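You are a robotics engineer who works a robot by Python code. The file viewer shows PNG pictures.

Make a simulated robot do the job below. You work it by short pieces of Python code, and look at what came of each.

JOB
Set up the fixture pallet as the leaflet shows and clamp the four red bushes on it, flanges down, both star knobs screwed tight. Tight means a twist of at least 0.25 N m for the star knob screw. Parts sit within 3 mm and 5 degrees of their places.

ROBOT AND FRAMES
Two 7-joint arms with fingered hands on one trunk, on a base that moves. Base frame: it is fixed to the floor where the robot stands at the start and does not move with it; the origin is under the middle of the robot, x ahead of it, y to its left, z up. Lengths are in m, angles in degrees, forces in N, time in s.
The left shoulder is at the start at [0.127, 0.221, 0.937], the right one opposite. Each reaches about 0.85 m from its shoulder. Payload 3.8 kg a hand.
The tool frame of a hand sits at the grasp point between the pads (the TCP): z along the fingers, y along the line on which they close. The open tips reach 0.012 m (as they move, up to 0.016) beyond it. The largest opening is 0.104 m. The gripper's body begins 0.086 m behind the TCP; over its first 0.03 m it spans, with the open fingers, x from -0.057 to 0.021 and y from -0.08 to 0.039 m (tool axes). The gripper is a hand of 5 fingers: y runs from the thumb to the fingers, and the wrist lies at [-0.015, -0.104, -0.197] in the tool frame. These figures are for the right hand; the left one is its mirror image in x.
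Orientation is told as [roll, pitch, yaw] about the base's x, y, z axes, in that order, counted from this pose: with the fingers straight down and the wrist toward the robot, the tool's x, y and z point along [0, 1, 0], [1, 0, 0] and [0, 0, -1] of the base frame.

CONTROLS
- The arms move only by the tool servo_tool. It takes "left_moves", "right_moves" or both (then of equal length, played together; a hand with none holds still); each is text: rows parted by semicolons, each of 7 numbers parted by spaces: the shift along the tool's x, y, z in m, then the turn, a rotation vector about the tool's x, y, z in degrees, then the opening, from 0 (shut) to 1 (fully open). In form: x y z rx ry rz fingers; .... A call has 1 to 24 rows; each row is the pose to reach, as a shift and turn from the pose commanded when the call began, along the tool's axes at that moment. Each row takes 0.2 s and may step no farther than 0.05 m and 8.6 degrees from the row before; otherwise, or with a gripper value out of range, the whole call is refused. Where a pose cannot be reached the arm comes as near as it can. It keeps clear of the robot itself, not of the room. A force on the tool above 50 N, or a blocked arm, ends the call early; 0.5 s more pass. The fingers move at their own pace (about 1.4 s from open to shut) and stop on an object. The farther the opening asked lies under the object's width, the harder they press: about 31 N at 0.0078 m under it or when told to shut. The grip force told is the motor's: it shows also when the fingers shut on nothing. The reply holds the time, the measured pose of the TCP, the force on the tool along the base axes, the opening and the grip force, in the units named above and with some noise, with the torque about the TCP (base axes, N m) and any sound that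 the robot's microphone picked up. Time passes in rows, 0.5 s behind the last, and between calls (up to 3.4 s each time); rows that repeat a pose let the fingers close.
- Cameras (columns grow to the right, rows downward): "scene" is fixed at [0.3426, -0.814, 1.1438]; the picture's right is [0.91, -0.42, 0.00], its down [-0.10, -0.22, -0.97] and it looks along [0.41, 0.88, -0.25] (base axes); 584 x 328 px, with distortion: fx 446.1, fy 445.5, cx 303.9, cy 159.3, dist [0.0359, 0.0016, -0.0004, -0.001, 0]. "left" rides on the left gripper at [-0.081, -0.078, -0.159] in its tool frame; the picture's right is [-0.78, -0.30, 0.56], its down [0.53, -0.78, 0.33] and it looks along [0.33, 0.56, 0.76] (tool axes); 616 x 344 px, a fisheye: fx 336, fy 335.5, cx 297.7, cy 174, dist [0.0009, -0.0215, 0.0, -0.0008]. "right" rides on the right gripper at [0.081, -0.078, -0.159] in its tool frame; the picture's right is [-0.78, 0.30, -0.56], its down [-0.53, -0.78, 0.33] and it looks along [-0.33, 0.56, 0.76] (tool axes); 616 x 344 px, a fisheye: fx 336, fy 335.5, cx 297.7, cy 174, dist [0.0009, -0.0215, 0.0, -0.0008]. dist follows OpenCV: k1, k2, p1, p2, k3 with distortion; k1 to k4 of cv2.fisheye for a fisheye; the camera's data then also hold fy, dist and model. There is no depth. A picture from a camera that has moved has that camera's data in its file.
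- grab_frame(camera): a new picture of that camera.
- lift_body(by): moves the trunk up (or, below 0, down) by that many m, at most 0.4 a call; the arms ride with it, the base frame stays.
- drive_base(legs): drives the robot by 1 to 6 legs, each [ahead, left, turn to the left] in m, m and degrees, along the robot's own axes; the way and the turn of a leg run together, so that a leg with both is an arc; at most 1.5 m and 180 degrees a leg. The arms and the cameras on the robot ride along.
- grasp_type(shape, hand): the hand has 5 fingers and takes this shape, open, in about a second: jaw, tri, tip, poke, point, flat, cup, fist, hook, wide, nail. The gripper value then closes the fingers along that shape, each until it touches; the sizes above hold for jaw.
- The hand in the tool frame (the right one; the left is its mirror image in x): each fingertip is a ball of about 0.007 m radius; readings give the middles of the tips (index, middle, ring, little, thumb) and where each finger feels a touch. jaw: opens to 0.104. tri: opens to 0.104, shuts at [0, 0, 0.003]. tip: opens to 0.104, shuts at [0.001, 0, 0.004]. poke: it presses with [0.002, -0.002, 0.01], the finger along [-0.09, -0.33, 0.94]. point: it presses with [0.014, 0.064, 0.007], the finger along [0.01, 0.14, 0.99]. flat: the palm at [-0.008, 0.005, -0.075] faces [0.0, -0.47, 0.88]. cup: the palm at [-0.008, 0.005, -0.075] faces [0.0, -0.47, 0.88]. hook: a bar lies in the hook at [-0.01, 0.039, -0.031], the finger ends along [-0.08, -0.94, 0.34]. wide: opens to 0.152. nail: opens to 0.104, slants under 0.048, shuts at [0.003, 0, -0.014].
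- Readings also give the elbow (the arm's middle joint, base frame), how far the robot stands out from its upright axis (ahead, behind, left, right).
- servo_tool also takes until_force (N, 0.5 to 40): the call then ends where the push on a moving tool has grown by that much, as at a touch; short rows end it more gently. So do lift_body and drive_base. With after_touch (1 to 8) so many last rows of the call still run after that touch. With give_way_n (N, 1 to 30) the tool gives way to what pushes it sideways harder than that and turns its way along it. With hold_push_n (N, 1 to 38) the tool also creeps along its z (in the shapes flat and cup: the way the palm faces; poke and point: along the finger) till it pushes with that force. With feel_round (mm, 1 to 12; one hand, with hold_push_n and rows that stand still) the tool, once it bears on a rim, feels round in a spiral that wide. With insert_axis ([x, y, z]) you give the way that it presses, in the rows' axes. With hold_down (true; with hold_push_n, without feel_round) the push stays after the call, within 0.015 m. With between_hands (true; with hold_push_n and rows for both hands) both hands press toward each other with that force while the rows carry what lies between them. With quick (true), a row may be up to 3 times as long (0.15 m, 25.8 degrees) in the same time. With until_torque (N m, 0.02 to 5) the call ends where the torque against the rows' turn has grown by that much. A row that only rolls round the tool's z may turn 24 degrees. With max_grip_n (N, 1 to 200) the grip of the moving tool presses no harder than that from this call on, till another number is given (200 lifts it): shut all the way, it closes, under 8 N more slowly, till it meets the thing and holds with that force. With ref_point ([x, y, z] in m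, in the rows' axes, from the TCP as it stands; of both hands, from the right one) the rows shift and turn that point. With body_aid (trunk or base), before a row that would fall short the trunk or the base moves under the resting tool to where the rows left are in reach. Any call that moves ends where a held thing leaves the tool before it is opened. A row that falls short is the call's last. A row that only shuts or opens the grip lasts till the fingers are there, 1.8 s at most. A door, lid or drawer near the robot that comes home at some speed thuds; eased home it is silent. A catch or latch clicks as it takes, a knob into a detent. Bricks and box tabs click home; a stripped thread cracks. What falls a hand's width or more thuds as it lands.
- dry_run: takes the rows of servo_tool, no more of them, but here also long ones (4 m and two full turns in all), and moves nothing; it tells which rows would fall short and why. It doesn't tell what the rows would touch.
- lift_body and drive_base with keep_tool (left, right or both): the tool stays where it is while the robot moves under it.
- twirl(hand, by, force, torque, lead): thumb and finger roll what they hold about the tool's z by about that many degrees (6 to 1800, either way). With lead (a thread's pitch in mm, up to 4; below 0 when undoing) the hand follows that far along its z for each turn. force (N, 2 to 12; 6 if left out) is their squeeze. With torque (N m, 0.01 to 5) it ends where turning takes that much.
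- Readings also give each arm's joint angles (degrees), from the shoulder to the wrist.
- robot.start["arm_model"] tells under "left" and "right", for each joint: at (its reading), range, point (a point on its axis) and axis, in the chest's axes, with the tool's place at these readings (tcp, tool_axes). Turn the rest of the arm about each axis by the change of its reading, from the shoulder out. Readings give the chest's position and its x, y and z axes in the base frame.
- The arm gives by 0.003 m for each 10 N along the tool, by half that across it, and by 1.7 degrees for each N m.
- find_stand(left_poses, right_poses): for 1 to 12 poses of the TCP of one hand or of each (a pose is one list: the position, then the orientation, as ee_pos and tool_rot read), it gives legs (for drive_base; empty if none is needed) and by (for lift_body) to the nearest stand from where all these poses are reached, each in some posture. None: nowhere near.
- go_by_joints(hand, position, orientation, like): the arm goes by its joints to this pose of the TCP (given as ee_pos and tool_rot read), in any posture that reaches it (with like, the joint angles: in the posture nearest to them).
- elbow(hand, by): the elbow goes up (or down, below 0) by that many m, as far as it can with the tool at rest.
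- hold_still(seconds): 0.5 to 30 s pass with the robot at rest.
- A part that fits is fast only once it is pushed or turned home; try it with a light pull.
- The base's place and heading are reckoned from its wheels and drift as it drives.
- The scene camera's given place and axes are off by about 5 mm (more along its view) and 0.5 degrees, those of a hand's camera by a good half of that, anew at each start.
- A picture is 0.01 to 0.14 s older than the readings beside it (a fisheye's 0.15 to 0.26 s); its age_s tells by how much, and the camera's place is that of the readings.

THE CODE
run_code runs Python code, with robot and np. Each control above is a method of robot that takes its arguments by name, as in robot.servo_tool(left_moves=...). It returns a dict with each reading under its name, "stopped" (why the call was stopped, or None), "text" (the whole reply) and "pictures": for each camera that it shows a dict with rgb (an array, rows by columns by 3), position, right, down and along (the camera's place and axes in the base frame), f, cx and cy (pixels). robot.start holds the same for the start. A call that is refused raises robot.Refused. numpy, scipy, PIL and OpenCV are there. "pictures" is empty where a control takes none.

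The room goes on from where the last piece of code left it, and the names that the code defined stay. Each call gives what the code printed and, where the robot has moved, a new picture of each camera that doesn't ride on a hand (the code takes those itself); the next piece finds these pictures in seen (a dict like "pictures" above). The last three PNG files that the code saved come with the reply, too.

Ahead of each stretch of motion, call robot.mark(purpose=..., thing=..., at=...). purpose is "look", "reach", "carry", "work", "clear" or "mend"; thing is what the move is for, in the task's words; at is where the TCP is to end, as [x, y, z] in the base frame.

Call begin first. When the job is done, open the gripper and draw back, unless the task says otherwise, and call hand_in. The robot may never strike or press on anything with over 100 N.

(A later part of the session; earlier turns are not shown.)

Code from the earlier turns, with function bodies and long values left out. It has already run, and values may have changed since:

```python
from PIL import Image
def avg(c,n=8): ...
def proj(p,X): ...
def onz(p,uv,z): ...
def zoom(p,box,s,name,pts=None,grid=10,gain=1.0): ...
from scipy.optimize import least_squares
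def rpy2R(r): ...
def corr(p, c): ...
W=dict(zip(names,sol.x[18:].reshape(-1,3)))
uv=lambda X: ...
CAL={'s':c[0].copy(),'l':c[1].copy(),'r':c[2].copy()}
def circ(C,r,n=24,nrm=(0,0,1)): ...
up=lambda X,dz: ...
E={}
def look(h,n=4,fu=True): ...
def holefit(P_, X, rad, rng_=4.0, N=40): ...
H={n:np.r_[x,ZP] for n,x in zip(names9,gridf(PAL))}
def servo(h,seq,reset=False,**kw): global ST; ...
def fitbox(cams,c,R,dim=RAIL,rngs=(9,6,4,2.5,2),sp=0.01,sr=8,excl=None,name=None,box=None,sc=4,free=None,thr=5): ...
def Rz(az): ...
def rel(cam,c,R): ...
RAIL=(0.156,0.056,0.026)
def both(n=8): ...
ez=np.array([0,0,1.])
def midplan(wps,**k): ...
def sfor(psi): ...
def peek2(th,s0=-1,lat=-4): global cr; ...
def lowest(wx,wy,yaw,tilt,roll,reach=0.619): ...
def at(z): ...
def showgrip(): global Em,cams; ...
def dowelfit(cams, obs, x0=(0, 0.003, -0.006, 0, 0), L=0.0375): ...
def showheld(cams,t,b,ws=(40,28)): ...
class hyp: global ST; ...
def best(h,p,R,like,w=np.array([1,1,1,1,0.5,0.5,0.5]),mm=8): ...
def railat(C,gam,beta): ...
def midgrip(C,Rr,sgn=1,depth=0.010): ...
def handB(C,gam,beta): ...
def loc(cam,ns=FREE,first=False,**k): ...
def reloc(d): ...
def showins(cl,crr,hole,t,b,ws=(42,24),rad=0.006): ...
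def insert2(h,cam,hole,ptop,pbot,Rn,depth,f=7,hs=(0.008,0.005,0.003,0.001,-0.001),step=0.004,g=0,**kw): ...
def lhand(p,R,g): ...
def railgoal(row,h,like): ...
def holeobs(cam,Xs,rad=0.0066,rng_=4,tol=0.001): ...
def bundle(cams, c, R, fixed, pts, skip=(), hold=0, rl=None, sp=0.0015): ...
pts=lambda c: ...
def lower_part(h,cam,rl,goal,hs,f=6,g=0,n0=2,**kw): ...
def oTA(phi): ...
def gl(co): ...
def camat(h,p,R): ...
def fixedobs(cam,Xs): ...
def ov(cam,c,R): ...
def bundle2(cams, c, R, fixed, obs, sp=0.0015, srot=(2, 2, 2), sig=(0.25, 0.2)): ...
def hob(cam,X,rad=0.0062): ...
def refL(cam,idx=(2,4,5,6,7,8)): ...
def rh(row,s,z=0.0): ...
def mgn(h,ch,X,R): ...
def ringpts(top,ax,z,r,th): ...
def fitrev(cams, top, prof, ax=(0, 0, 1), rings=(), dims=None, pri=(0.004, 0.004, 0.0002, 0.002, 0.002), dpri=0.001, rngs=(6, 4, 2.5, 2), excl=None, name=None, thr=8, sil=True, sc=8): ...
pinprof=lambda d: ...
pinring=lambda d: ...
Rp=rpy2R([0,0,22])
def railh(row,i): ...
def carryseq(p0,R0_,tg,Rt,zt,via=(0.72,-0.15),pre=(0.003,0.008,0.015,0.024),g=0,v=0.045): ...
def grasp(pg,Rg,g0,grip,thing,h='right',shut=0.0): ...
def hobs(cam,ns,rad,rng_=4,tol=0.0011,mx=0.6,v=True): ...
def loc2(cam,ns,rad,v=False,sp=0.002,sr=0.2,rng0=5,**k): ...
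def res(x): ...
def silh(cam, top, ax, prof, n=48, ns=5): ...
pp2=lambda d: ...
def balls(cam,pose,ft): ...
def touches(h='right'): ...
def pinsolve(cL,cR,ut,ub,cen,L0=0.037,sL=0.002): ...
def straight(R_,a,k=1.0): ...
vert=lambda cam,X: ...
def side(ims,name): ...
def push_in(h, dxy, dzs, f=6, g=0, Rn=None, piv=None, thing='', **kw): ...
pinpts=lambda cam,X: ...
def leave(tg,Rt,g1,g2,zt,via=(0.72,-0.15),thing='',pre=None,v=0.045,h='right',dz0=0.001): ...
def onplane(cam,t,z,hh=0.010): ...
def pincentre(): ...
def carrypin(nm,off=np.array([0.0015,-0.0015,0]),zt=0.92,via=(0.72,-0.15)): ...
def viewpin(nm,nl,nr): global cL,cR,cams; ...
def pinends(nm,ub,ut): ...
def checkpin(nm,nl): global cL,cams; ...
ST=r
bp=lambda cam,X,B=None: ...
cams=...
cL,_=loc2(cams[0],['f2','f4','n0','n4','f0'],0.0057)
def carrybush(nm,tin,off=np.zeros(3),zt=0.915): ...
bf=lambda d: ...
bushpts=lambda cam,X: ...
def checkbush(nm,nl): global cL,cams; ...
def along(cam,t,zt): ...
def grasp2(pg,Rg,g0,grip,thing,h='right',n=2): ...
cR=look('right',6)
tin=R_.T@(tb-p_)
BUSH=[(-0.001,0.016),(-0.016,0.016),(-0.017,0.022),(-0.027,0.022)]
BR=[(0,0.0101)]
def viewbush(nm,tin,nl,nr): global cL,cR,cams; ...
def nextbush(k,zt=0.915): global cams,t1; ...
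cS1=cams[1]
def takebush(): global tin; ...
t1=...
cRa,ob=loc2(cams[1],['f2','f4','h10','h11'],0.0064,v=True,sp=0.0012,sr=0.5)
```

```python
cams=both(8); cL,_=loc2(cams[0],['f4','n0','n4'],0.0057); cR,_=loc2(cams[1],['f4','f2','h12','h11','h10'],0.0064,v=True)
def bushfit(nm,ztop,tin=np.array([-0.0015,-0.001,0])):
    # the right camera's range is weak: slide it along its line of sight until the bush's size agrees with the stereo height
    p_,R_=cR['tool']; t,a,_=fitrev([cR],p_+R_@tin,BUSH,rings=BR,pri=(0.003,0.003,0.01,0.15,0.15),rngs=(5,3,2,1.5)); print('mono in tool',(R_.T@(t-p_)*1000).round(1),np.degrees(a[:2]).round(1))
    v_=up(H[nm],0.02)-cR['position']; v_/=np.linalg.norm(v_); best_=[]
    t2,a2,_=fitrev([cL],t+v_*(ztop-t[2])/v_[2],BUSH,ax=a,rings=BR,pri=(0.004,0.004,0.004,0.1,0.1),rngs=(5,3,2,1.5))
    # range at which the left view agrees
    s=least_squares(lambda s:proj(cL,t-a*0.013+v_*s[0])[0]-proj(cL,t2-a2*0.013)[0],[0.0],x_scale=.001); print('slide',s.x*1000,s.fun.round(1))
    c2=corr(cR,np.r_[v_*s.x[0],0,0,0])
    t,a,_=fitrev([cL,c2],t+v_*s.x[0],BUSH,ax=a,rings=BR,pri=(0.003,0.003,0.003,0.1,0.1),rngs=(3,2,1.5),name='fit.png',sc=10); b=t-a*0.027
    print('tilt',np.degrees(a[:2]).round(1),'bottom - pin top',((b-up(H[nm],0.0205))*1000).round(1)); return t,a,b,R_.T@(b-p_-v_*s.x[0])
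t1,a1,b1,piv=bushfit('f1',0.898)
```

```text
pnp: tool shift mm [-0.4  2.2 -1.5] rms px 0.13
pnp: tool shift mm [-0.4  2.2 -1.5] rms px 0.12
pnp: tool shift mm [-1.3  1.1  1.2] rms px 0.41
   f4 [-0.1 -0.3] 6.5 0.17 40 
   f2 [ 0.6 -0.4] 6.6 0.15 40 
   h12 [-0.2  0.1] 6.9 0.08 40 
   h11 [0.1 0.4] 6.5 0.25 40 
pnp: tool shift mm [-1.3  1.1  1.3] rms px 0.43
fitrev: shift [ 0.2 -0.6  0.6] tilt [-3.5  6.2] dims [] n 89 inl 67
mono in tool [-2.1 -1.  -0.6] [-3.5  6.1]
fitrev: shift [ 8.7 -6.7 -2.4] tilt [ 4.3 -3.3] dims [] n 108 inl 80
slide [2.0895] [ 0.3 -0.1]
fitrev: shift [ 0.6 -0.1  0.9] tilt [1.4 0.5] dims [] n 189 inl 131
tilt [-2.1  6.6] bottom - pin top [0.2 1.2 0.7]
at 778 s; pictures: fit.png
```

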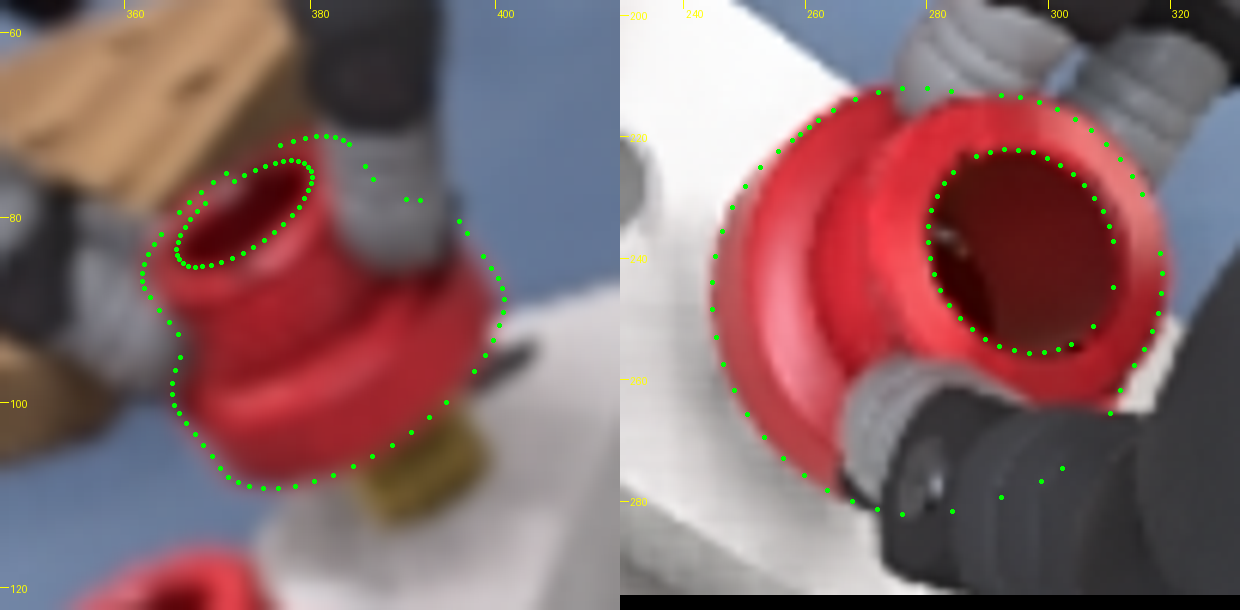

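```python
p_,R_=E['right']; Rv=straight(R_,a1,0.75)
r=push_in('right',np.array([0.0,-0.0013]),(-0.001,0.001,0.004,0.008,0.012,0.016,0.020,0.023),f=6,Rn=Rv,piv=piv,thing='red bush')
checkbush('f1',['f4','n0','n4'])
```

```text
t 780.4 right [0.6152 0.1402 0.8815] [5.5, -0.9, 22.3] F [-0.4, 5.4, 3.1] T [0.01, -0.07, 0.02] gap 0.0128 grip 12.1 q [30.7, 11.3, -53.5, 88.4, 2.8, -70.5, 56.5] stopped: stopped in row 8 (right hand): the force on the tool changed by as much as was asked; the commanded pose now lies on the row's line, as far along as the tool got
    right_touch: [[0.0051, 0.0057, 0.0077], [-0.0084, 0.0151, 0.0078], -, -, [0.0014, -0.0122, 0.0035]]
    right joints allow a turn about the tool's z of: [70.0, -130.0]
    stopped in row 8 (right hand): the force on the tool changed by as much as was asked; the commanded pose now lies on the row's line, as far along as the tool got
    meas-aim mm [-3.  2.  5.] deg [0.32 0.13 0.26] meas-chain None
went down mm 17.62429477065219
pnp: tool shift mm [ 0.5  2.3 -1.2] rms px 0.15
pnp: tool shift mm [ 0.5  2.2 -1.2] rms px 0.13
at 780 s; pictures: scene, z0.png
```

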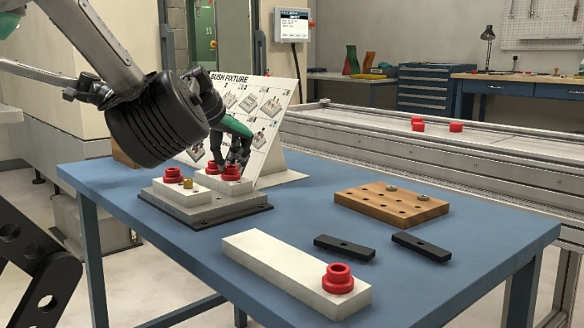

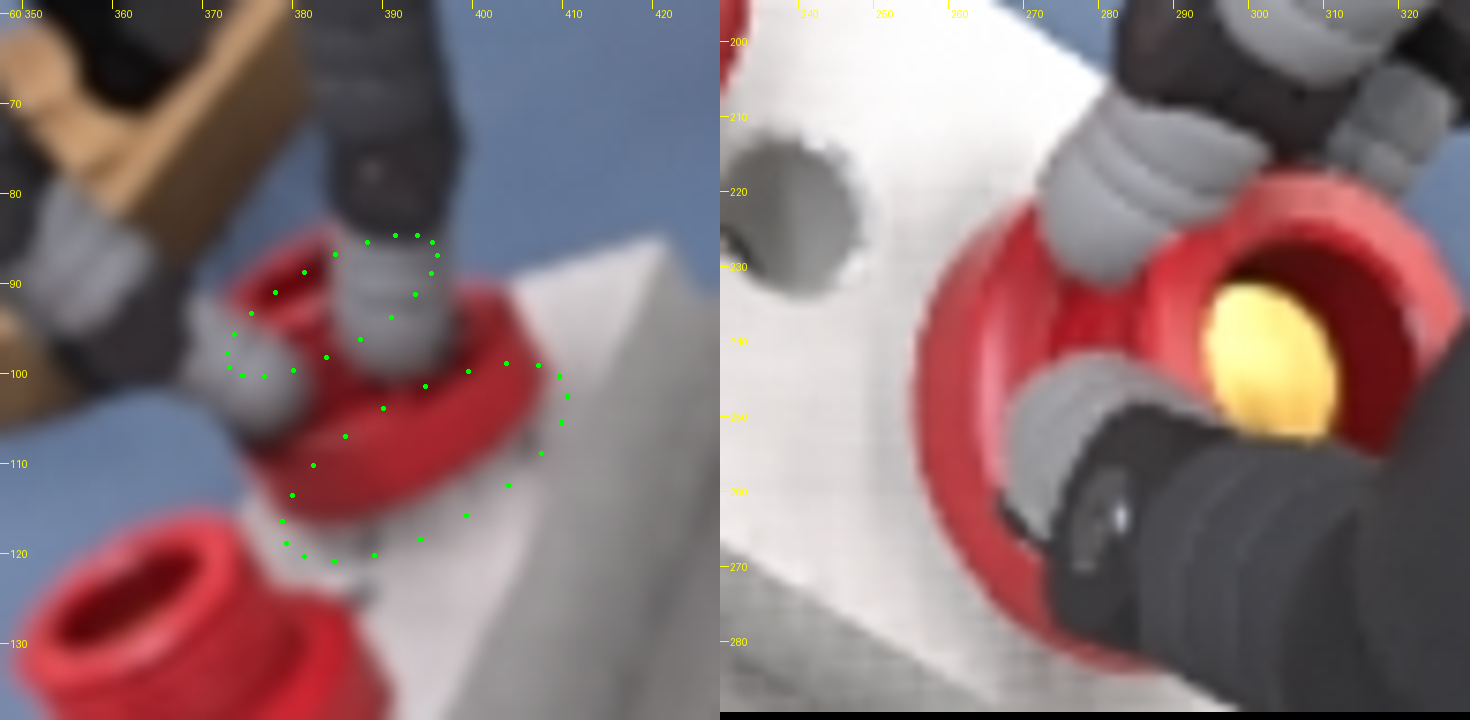

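```python
Rp=rpy2R([0,0,15])
nextbush('u3')
cL,_=loc2(cams[0],['f4','n0','n4'],0.0057); zoom(cL,(330,50,510,200),5,'z0.png',pts=np.vstack([bushpts(cL,up(H[k],0.002)) for k in ('f1','f3','n3')]),grid=20)
```

```text
t 785.5 right [ 0.6255 -0.3345  0.8823] [-0.6, 0.3, 14.4] F [0.2, -0.2, 0.4] T [0.01, 0.01, -0.01] gap 0.0479 grip 0.1 q [-8.5, 102.5, -42.3, 121.1, 3.7, -27.4, 101.6] stopped: None
    right joints allow a turn about the tool's z of: [130.0, -330.0]
    meas-aim mm [-2.2 -4.1  3.3] deg [-0.66  0.14 -0.6 ] meas-chain [-2.2 -4.1  3.3]
fitrev: shift [ 4.2  0.  -2.9] tilt [-0.   1.2] dims [] n 99 inl 85
[ 0.6324 -0.3303  0.8501] [ 0.7  7.7 33.5]
pnp: tool shift mm [-0.8  2.  -0.9] rms px 0.2
pnp: tool shift mm [-0.7  1.9 -1. ] rms px 0.21
at 786 s; pictures: scene, fit.png, b.png, z0.png
```

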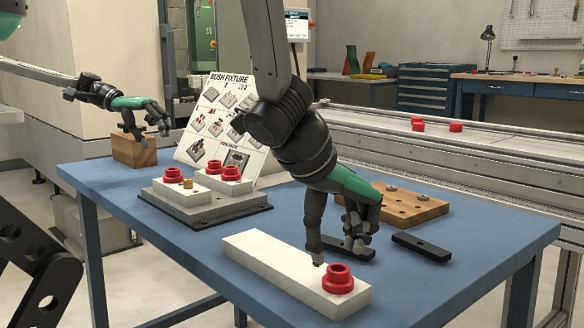

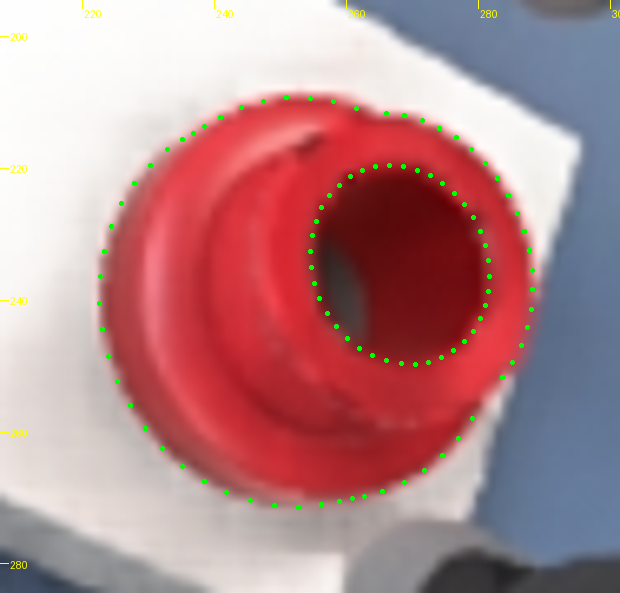

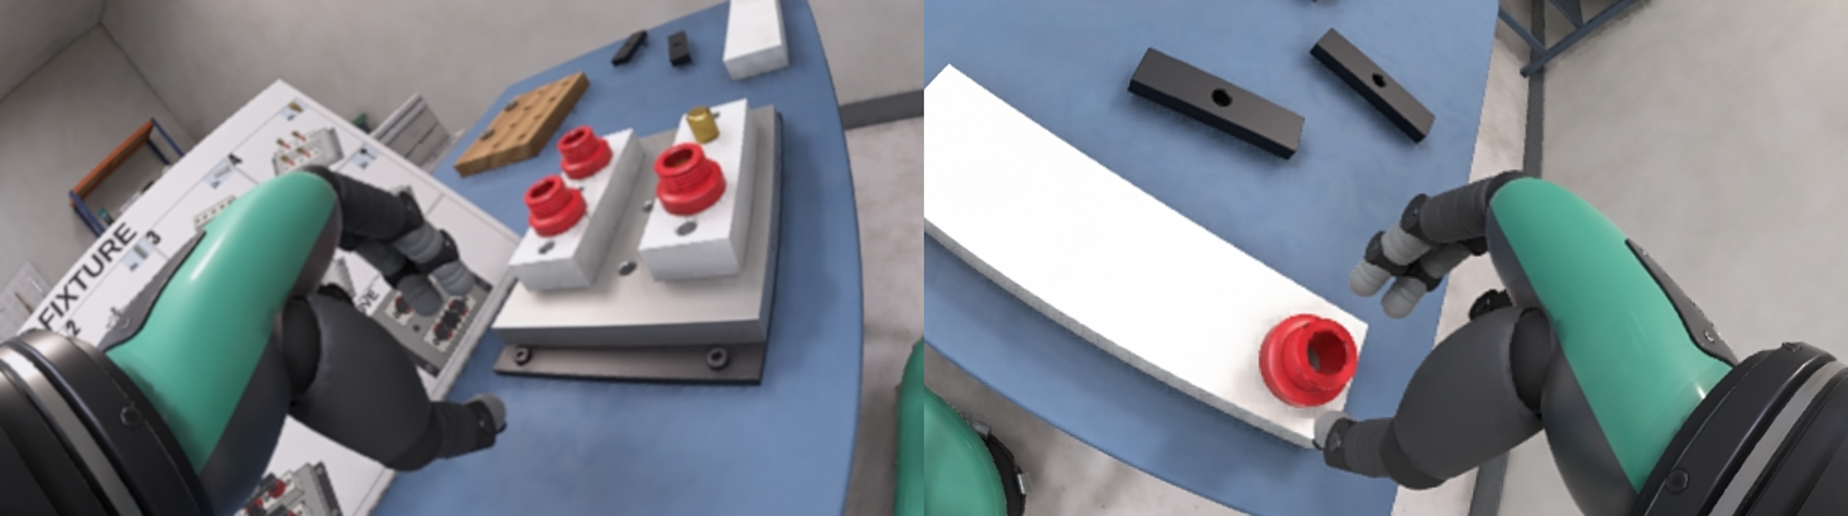

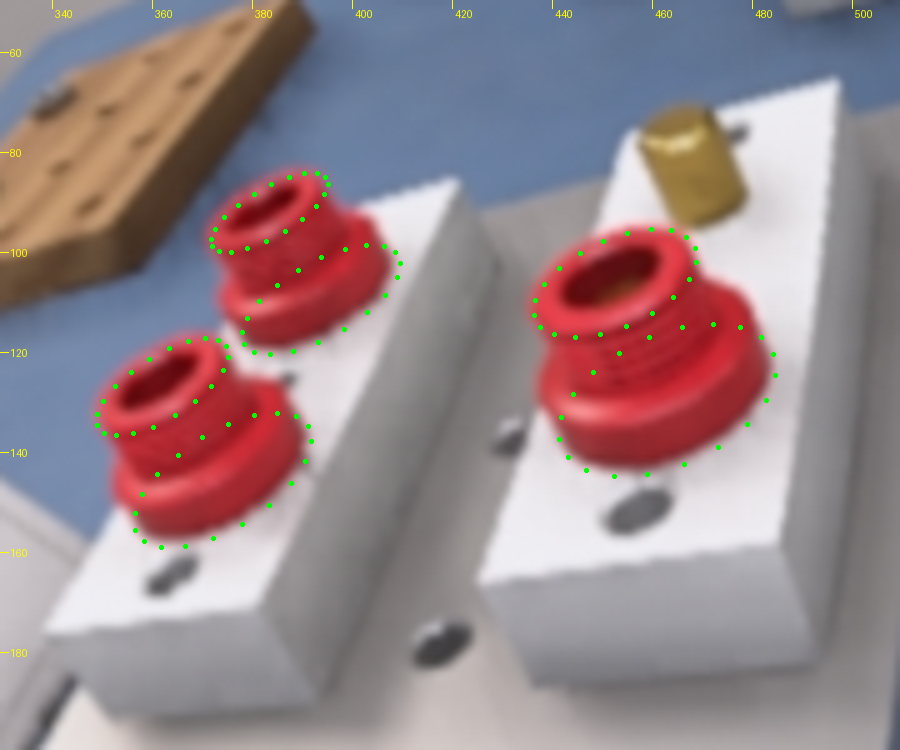

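```python
cS2=cams[1]
if takebush() and carrybush('n1',tin,off=np.array([-0.002,0,0.001])):
    cams=both(8); cL,_=loc2(cams[0],['f4','n4','h12'],0.0057); cR,_=loc2(cams[1],['n2','n4','h12','h11','f2','f4'],0.0064,v=True)
    t1,a1,b1,piv=bushfit('n1',0.907,tin)
    Image.fromarray(np.hstack([c_['rgb'] for c_ in cams]).astype(np.uint8)).resize((1848,516)).save('b.png')
```

```text
t 788.2 right [ 0.6307 -0.3315  0.8508] [-0.2, -0.1, 14.8] F [-0.1, -1.1, 0.3] T [0.01, 0.01, -0.02] gap 0.023 grip 8.9 q [-10.4, 94.3, -40.2, 115.7, 3.6, -27.3, 95.4] stopped: None
    right_mean force: [0.0, 0.17, 0.37]
    right_touch: [[0.0066, 0.0116, 0.0041], [-0.0068, 0.0124, 0.0045], -, -, [-0.0009, -0.0181, 0.0025]]
    right joints allow a turn about the tool's z of: [140.0, -80.0]
    meas-aim mm [-0.2 -2.5 -2. ] deg [-0.17 -0.15 -0.2 ] meas-chain [-2.8 -5.   2.6]
[[0.0092, 0.0168, 0.0045], [-0.0091, 0.017, 0.0037], [-0.0247, -0.0072, -0.0579], [-0.0352, -0.0084, -0.0645], [-0.0008, -0.0231, 0.003]]
fitrev: shift [0.3 1.  0.9] tilt [3.1 3.2] dims [] n 62 inl 36
in tool [ 2.7  1.5 -2.6] [3.1 3.2]
16 every row is in reach
t 791.8 right [0.5127 0.1034 0.9081] [0.3, 0.0, 15.2] F [-0.6, -0.1, -1.0] T [-0.01, -0.03, 0.04] gap 0.0216 grip 12.9 q [20.8, 10.8, -58.3, 107.4, -10.9, -92.5, 64.1] stopped: None
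    right_touch: [[0.0075, 0.0116, 0.0048], [-0.0074, 0.0131, 0.0037], -, -, [-0.0005, -0.0182, 0.0028]]
    right joints allow a turn about the tool's z of: [50.0, -240.0]
    meas-aim mm [-3.2  0.6  4.1] deg [0.29 0.08 0.2 ] meas-chain [-0.8 -2.1  0.7]
[[0.0087, 0.0152, 0.0038], [-0.0094, 0.0173, 0.0041], [-0.0239, -0.0038, -0.0666], [-0.0372, -0.0057, -0.0698], [-0.0008, -0.0231, 0.003]] [ 0.287  -0.3605  1.032 ]
pnp: tool shift mm [ 0.6  1.3 -1.9] rms px 0.12
pnp: tool shift mm [-0.2  2.  -1.6] rms px 0.38
pnp: tool shift mm [1.8 1.  3.4] rms px 0.41
   n2 [0.3 0.2] 6.6 0.21 40 
   n4 [-0.6 -0.2] 6.6 0.08 38 
   h12 [0. 0.] 6.5 0.18 40 
   h11 [0.1 0.6] 6.4 0.32 40 
   f2 [ 0.3 -0.3] 6.4 0.15 40 
   f4 [ 0.  -0.5] 6.3 0.17 40 
pnp: tool shift mm [1.7 1.  3.5] rms px 0.42
fitrev: shift [ 2.   0.2 -2.4] tilt [ 7.9 12.3] dims [] n 54 inl 31
mono in tool [ 2.4  3.5 -0.3] [ 7.7 11.9]
fitrev: shift [-0.4 -4.6  0.6] tilt [-2.1 -8.7] dims [] n 87 inl 56
slide [2.2331] [-1.   0.1]
fitrev: shift [-0.6  0.2  0.8] tilt [2.9 0.3] dims [] n 157 inl 75
tilt [10.5 12.2] bottom - pin top [-5.1 -4.4 11. ]
at 792 s; pictures: scene, z1.png, fit.png, b.png
```

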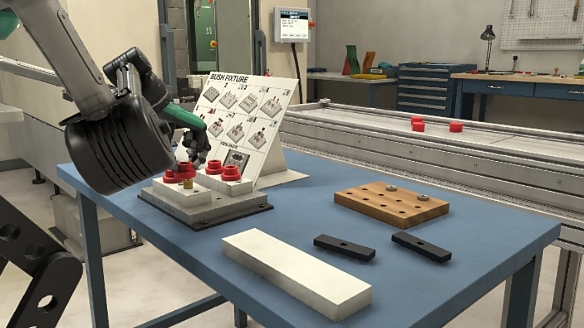

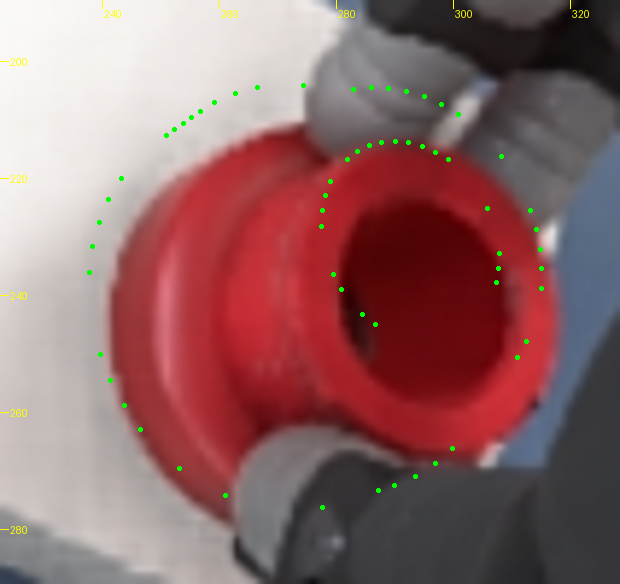

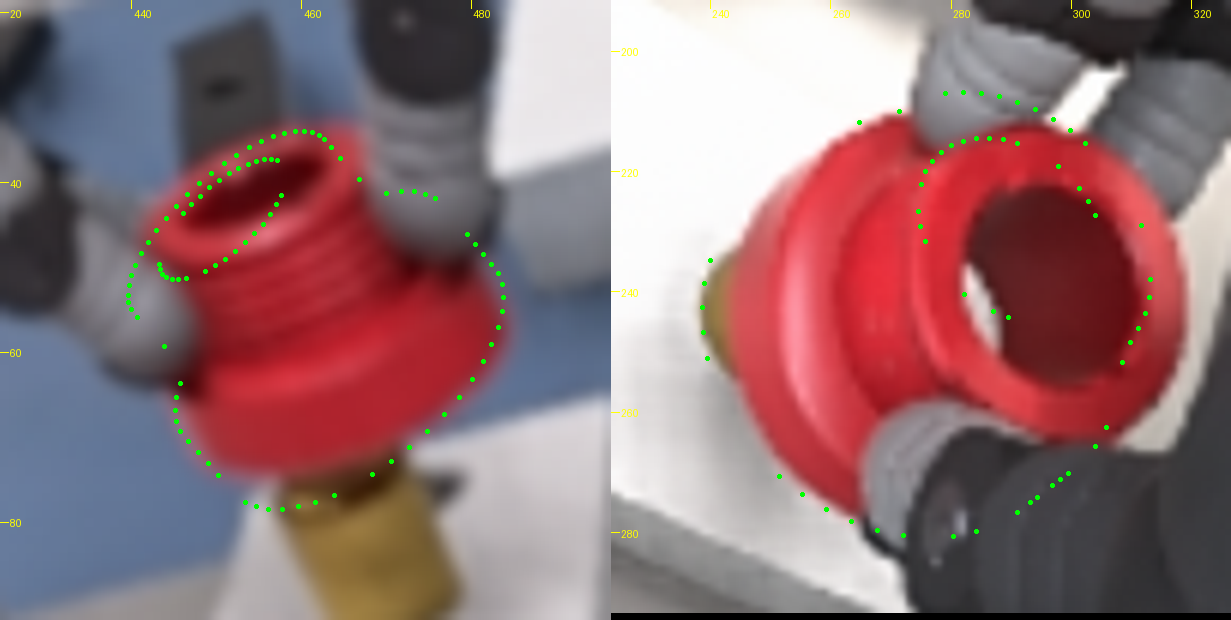

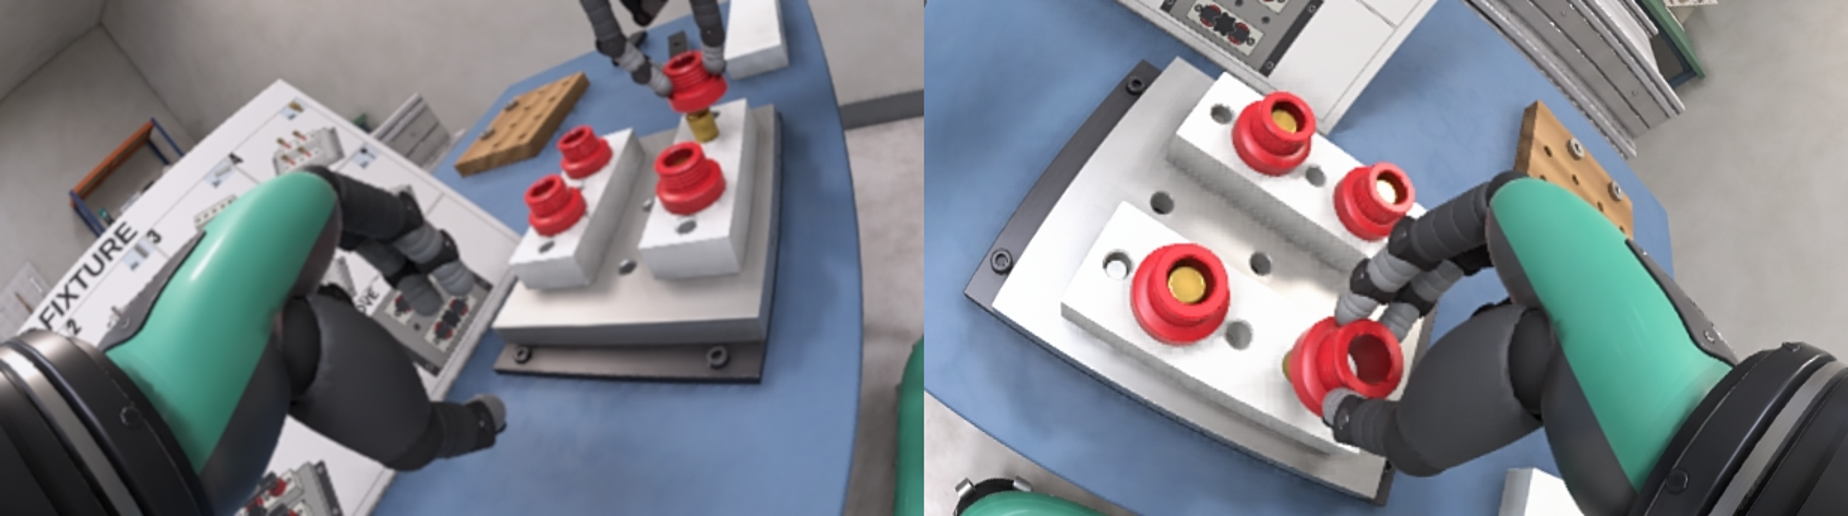

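```python
t1,a1,b1,piv=bushfit('n1',0.909)
pp_=lambda cam:proj(cam,circ(H['n1'],0.0092,24))
side([zoom(cL,(430,25,495,100),9,'z0.png',pts=pp_(cL),grid=10),zoom(cR,(225,200,325,290),7.5,'z0.png',pts=pp_(cR),grid=10)],'z0.png')
```

```text
fitrev: shift [ 0.5 -0.8  0.8] tilt [-0.2  1.8] dims [] n 94 inl 74
mono in tool [-2.4 -0.7 -0.8] [-0.2  1.8]
fitrev: shift [ 5.4 -8.  -3. ] tilt [ 2.2 -3. ] dims [] n 115 inl 82
slide [1.9747] [-0.1  0. ]
fitrev: shift [ 0.9 -1.  -0.2] tilt [ 1.  -2.2] dims [] n 208 inl 134
tilt [ 0.8 -0.4] bottom - pin top [-1.9 -5.3  9.7]
at 792 s; pictures: fit.png, z0.png
```

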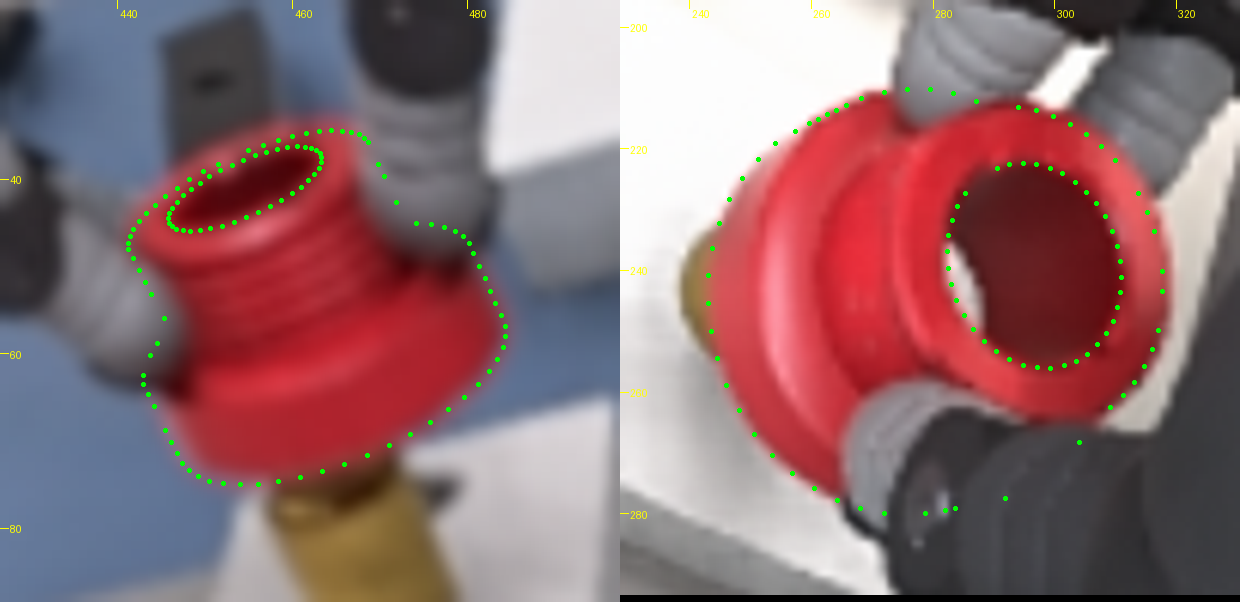

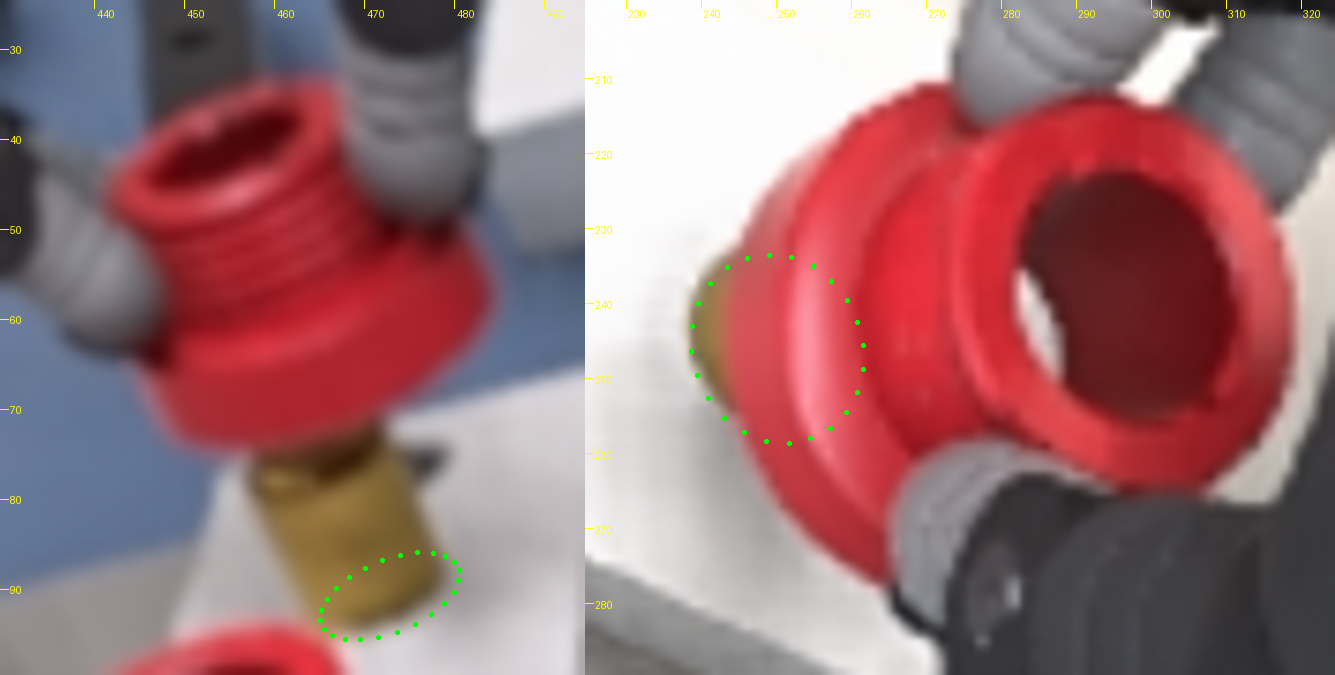

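```python
p_,R_=E['right']; tg=p_+np.array([0.0027,0.0051,-0.005])
robot.mark(purpose="carry",thing="red bush",at=[float(x) for x in tg])
r=servo('right',[((p_+tg)/2,R_,0),(tg,R_,0)],reset=True)
cams=both(8); cL,_=loc2(cams[0],['f4','n4','h12'],0.0057); cR,_=loc2(cams[1],['n2','n4','h12','h11','f2','f4'],0.0064)
t1,a1,b1,piv=bushfit('n1',0.904)
```

```text
t 792.8 right [0.5169 0.1079 0.9011] [0.6, 0.1, 15.3] F [-0.7, -0.4, -1.0] T [0.02, -0.02, 0.0] gap 0.0216 grip 11.9 q [21.1, 10.2, -58.3, 105.6, -10.9, -91.3, 64.3] stopped: None
    right_touch: [[0.0072, 0.0118, 0.0039], [-0.0068, 0.0127, 0.0043], -, -, [-0.0005, -0.0176, 0.0031]]
    right joints allow a turn about the tool's z of: [50.0, -240.0]
    meas-aim mm [ 0.5 -0.4 -0.8] deg [0.24 0.1  0.06] meas-chain [ 0.7 -2.8 -1.4]
pnp: tool shift mm [-0.1  1.7 -1.5] rms px 0.24
pnp: tool shift mm [-0.   1.7 -1.5] rms px 0.23
pnp: tool shift mm [ 0.9  2.3 -0.3] rms px 0.47
pnp: tool shift mm [ 0.9  2.3 -0.2] rms px 0.44
fitrev: shift [ 0.4 -1.   0.6] tilt [-0.6  1.4] dims [] n 96 inl 83
mono in tool [-2.6 -0.8 -0.6] [-0.6  1.4]
fitrev: shift [ 5.4 -6.9 -3.6] tilt [ 0.9 -0.7] dims [] n 109 inl 81
slide [-1.0452] [ 0.1 -0. ]
fitrev: shift [-0.6  0.5  0.5] tilt [0.5 0.7] dims [] n 206 inl 141
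tilt [-0.1  2.1] bottom - pin top [-1.8  1.9  4.6]
at 793 s; pictures: scene, fit.png
```

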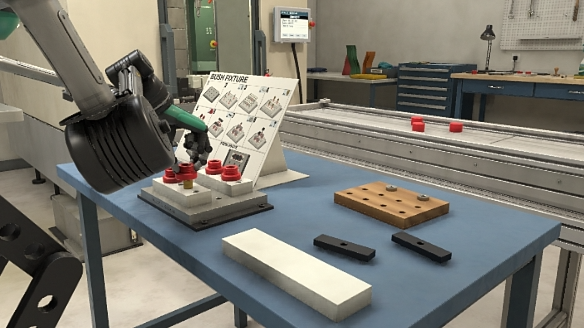

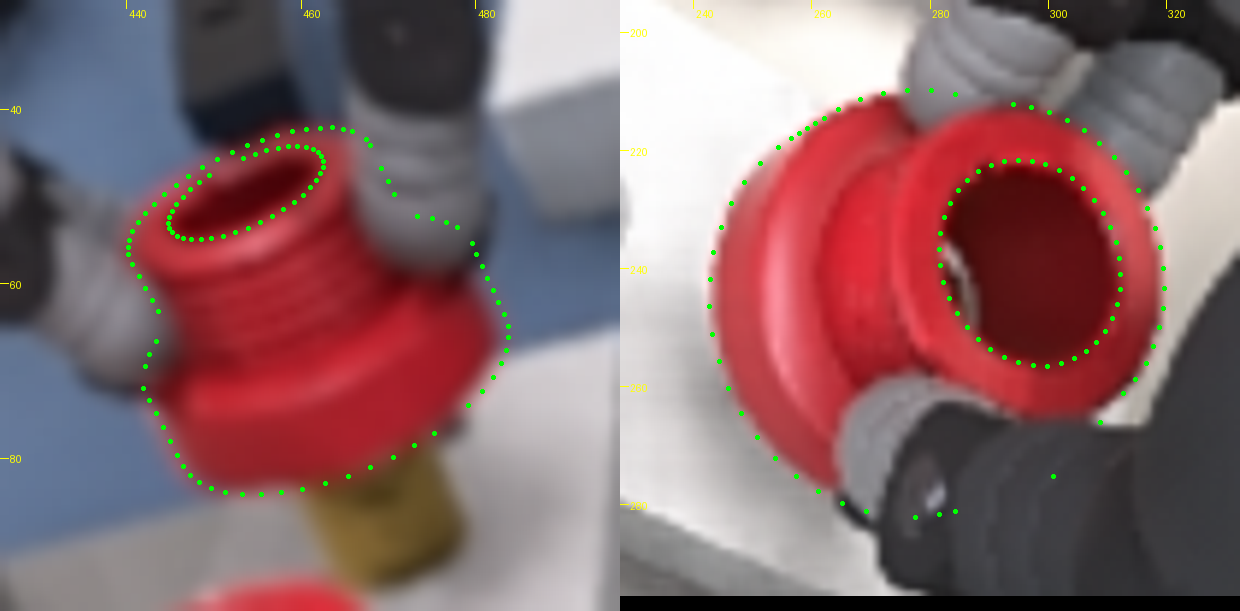

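```python
r=push_in('right',np.array([0.0009,-0.0006]),(0.002,0.005,0.009,0.013,0.017,0.021,0.025,0.028),f=6,thing='red bush')
checkbush('n1',['f4','n4','h12'])
```

```text
t 795.1 right [0.5189 0.108  0.8787] [0.6, 0.1, 15.3] F [0.6, 0.7, 1.3] T [0.02, -0.01, 0.01] gap 0.0228 grip 11.6 q [19.9, 10.5, -58.7, 102.7, -11.9, -87.6, 65.4] stopped: stopped in row 8 (right hand): the force on the tool changed by as much as was asked; the commanded pose now lies on the row's line, as far along as the tool got
    right_touch: [[0.0071, 0.0104, 0.0042], [-0.0069, 0.0128, 0.0045], -, -, [-0.0022, -0.0176, 0.0033]]
    right joints allow a turn about the tool's z of: [50.0, -240.0]
    stopped in row 8 (right hand): the force on the tool changed by as much as was asked; the commanded pose now lies on the row's line, as far along as the tool got
    meas-aim mm [0.8 0.3 4.3] deg [0.16 0.17 0.02] meas-chain None
went down mm 23.661288804337378
pnp: tool shift mm [-0.1  1.7 -1.4] rms px 0.23
pnp: tool shift mm [-0.1  1.7 -1.4] rms px 0.23
at 795 s; pictures: scene, z0.png
```

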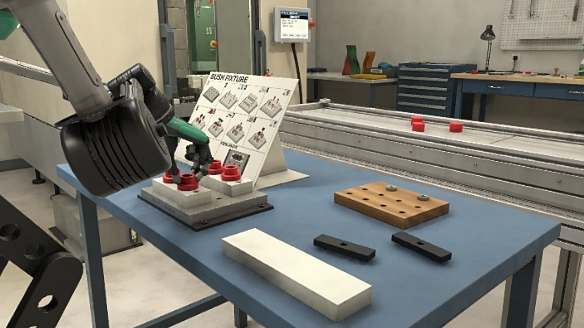

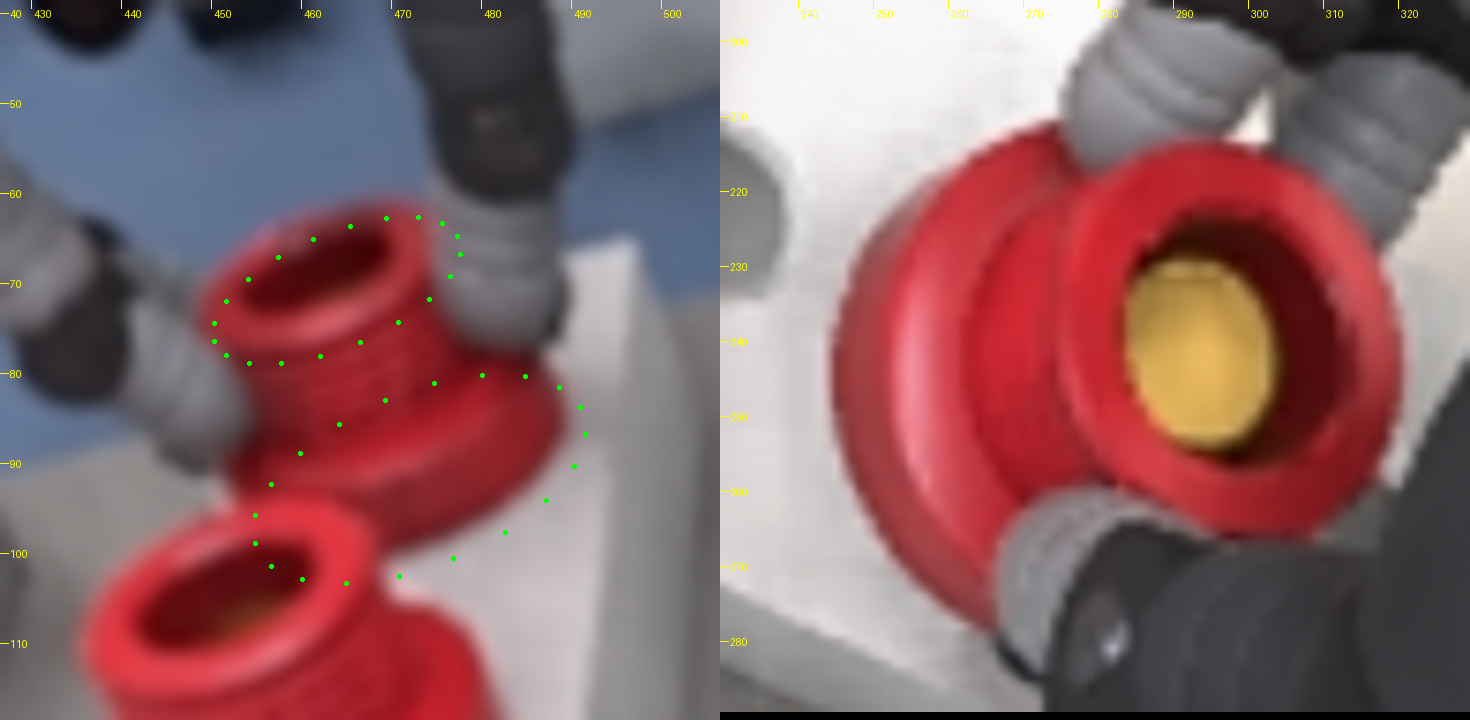

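```python
zoom(cS2,(125,10,350,120),5.5,'z0.png',grid=10,gain=1.6,pts=[proj(cS2,W[k])[0] for k in ('st0','st1')])
zoom(cS1,(215,70,385,170),6,'z1.png',grid=10,gain=1.6,pts=[proj(cS1,W[k])[0] for k in ('st0','st1')])
sc_=corr(avg('scene',10),CAL['s']); zoom(sc_,(305,222,460,272),8,'z2.png',grid=10,gain=2.2)
```

```text
at 795 s; pictures: z0.png, z1.png, z2.png
```

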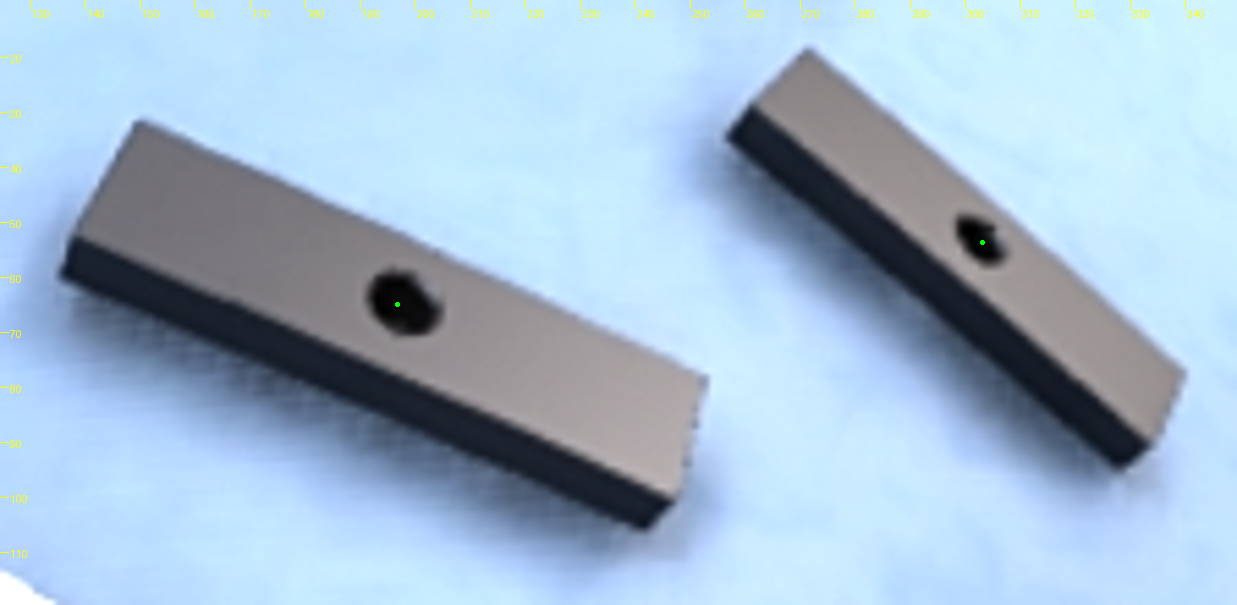

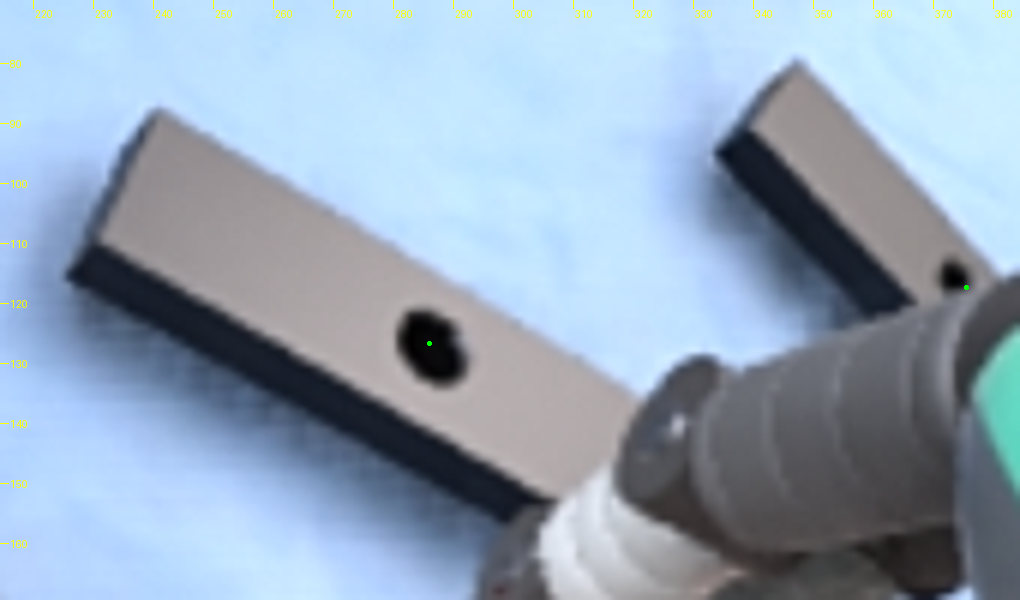

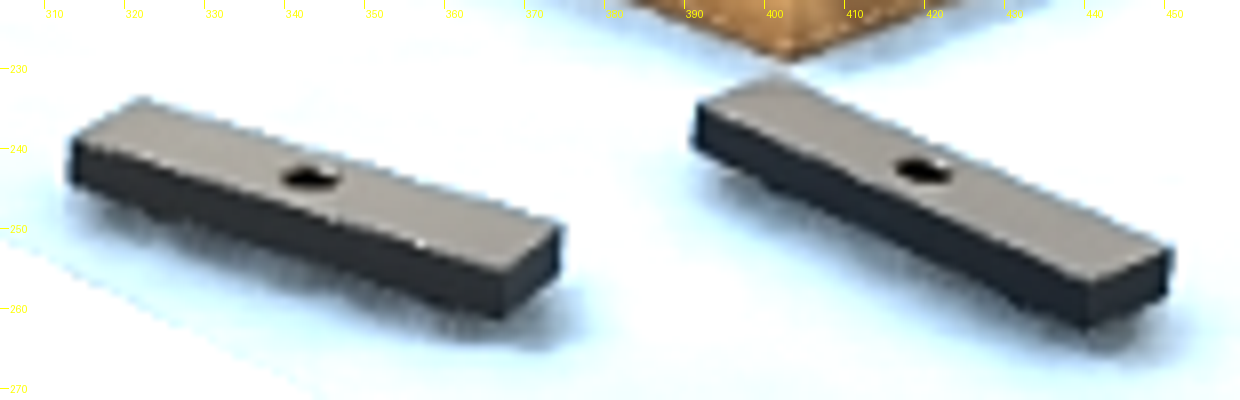

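```python
SP={}
for k,px,pb in (('st0',[(149.8,31),(253.3,78),(246.7,100.5),(138,52.3)],[(135.3,59.5),(242,106)]),('st1',[(271.5,18),(340.3,77.5),(334.7,90.5),(261.5,28.5)],[(256.3,34.3),(328.5,95)])):
    Q=onz(cS2,np.array(px),0.815); a=(Q[0]+Q[3]-Q[1]-Q[2])/2; L_=np.linalg.norm(a); a/=L_; n_=np.cross(a,ez)
    w_=((Q[0]+Q[1]-Q[2]-Q[3])/2)@n_
    th=[least_squares(lambda z:proj(cS2,up(Q[i],-z[0]))[0]-np.array(u_),[0.01],x_scale=.001).x[0] for i,u_ in zip((3,2),pb)]
    SP[k]=(Q.mean(0),a); print(k,Q.mean(0),uv(Q.mean(0)),'L',L_,'W',w_,'th',np.round(th,4),'hand yaw',np.degrees(np.arctan2(n_[1],n_[0])))
f=holefit(cS2,SP['st0'][0],0.0055,4); print(f)
```

```text
st0 [ 0.7173 -0.1992  0.815 ] [ 0.6263 -0.4024  0.815 ] L 0.10559205548096944 W 0.027852753693595165 th [0.0103 0.0099] hand yaw 28.452049660764956
st1 [ 0.8389 -0.25    0.815 ] [ 0.7275 -0.4869  0.815 ] L 0.10610443136094598 W 0.02670232272293652 th [0.0108 0.0109] hand yaw 10.772010444355633
(array([ 0.7177, -0.1993,  0.815 ]), np.float64(0.006394825807882288), np.float64(0.19467441812401298), 40)
at 795 s; pictures: none, as the robot has not moved
```

```python
STR=np.array([0.104,0.026,0.010]); print(RAIL)
def strapR(a,pitch=2.0):
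    n_=np.cross(a,ez); return Rz(np.degrees(np.arctan2(n_[1],n_[0])))@rpy2R([0,pitch,0])
Rs=strapR(SP['st0'][1]); p_,R_=E['right']
r=leave(up(SP['st0'][0],0.026),Rs,0.48,0.40,0.91,via=None,thing='black strap',pre=[(up(p_,0.0005),R_,0.48),(up(p_,0.001),R_,0.48),(up(p_,0.005),R_,0.48)])
cams=both(8); Image.fromarray(np.hstack([c_['rgb'] for c_ in cams]).astype(np.uint8)).resize((1848,516)).save('b.png')
a=SP['st0'][1]; c,R=fitbox([cams[1]],up(SP['st0'][0],-0.005),np.c_[a,np.cross(ez,a),ez],dim=STR,free=[0.005,0.005,0.01,0.01,0.01,0.05],name='fit.png',rngs=(6,4,2.5,2))
p_,R_=cams[1]['tool']; print(c,R[:,0],rel(cams[1],c,R))
```

```text
(0.156, 0.056, 0.026)
t 799.6 right [ 0.7172 -0.2002  0.8414] [0.0, 2.0, 28.4] F [0.3, 0.5, -0.4] T [-0.01, 0.01, 0.0] gap 0.0414 grip 0.0 q [10.7, 56.1, -32.0, 96.8, 39.3, -44.0, 24.5] stopped: None
    right joints allow a turn about the tool's z of: [180.0, -130.0]
    meas-aim mm [-0.1 -1.   0.4] deg [-0.    0.   -0.05] meas-chain [-0.1 -1.   0.4]
fitbox: shift [-5.9  1.5 10.9] turn [-4.2  0.1 -1.4] n 84 inl 77
[ 0.7114 -0.1977  0.8209] [-0.4555  0.888  -0.0632] (array([ 0.0041, -0.0046,  0.0195]), array([[ 0.9977,  0.0259,  0.0631],
       [ 0.0255, -0.9997,  0.007 ],
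       [ 0.0633, -0.0054, -0.998 ]]))
at 800 s; pictures: scene, b.png, fit.png
```

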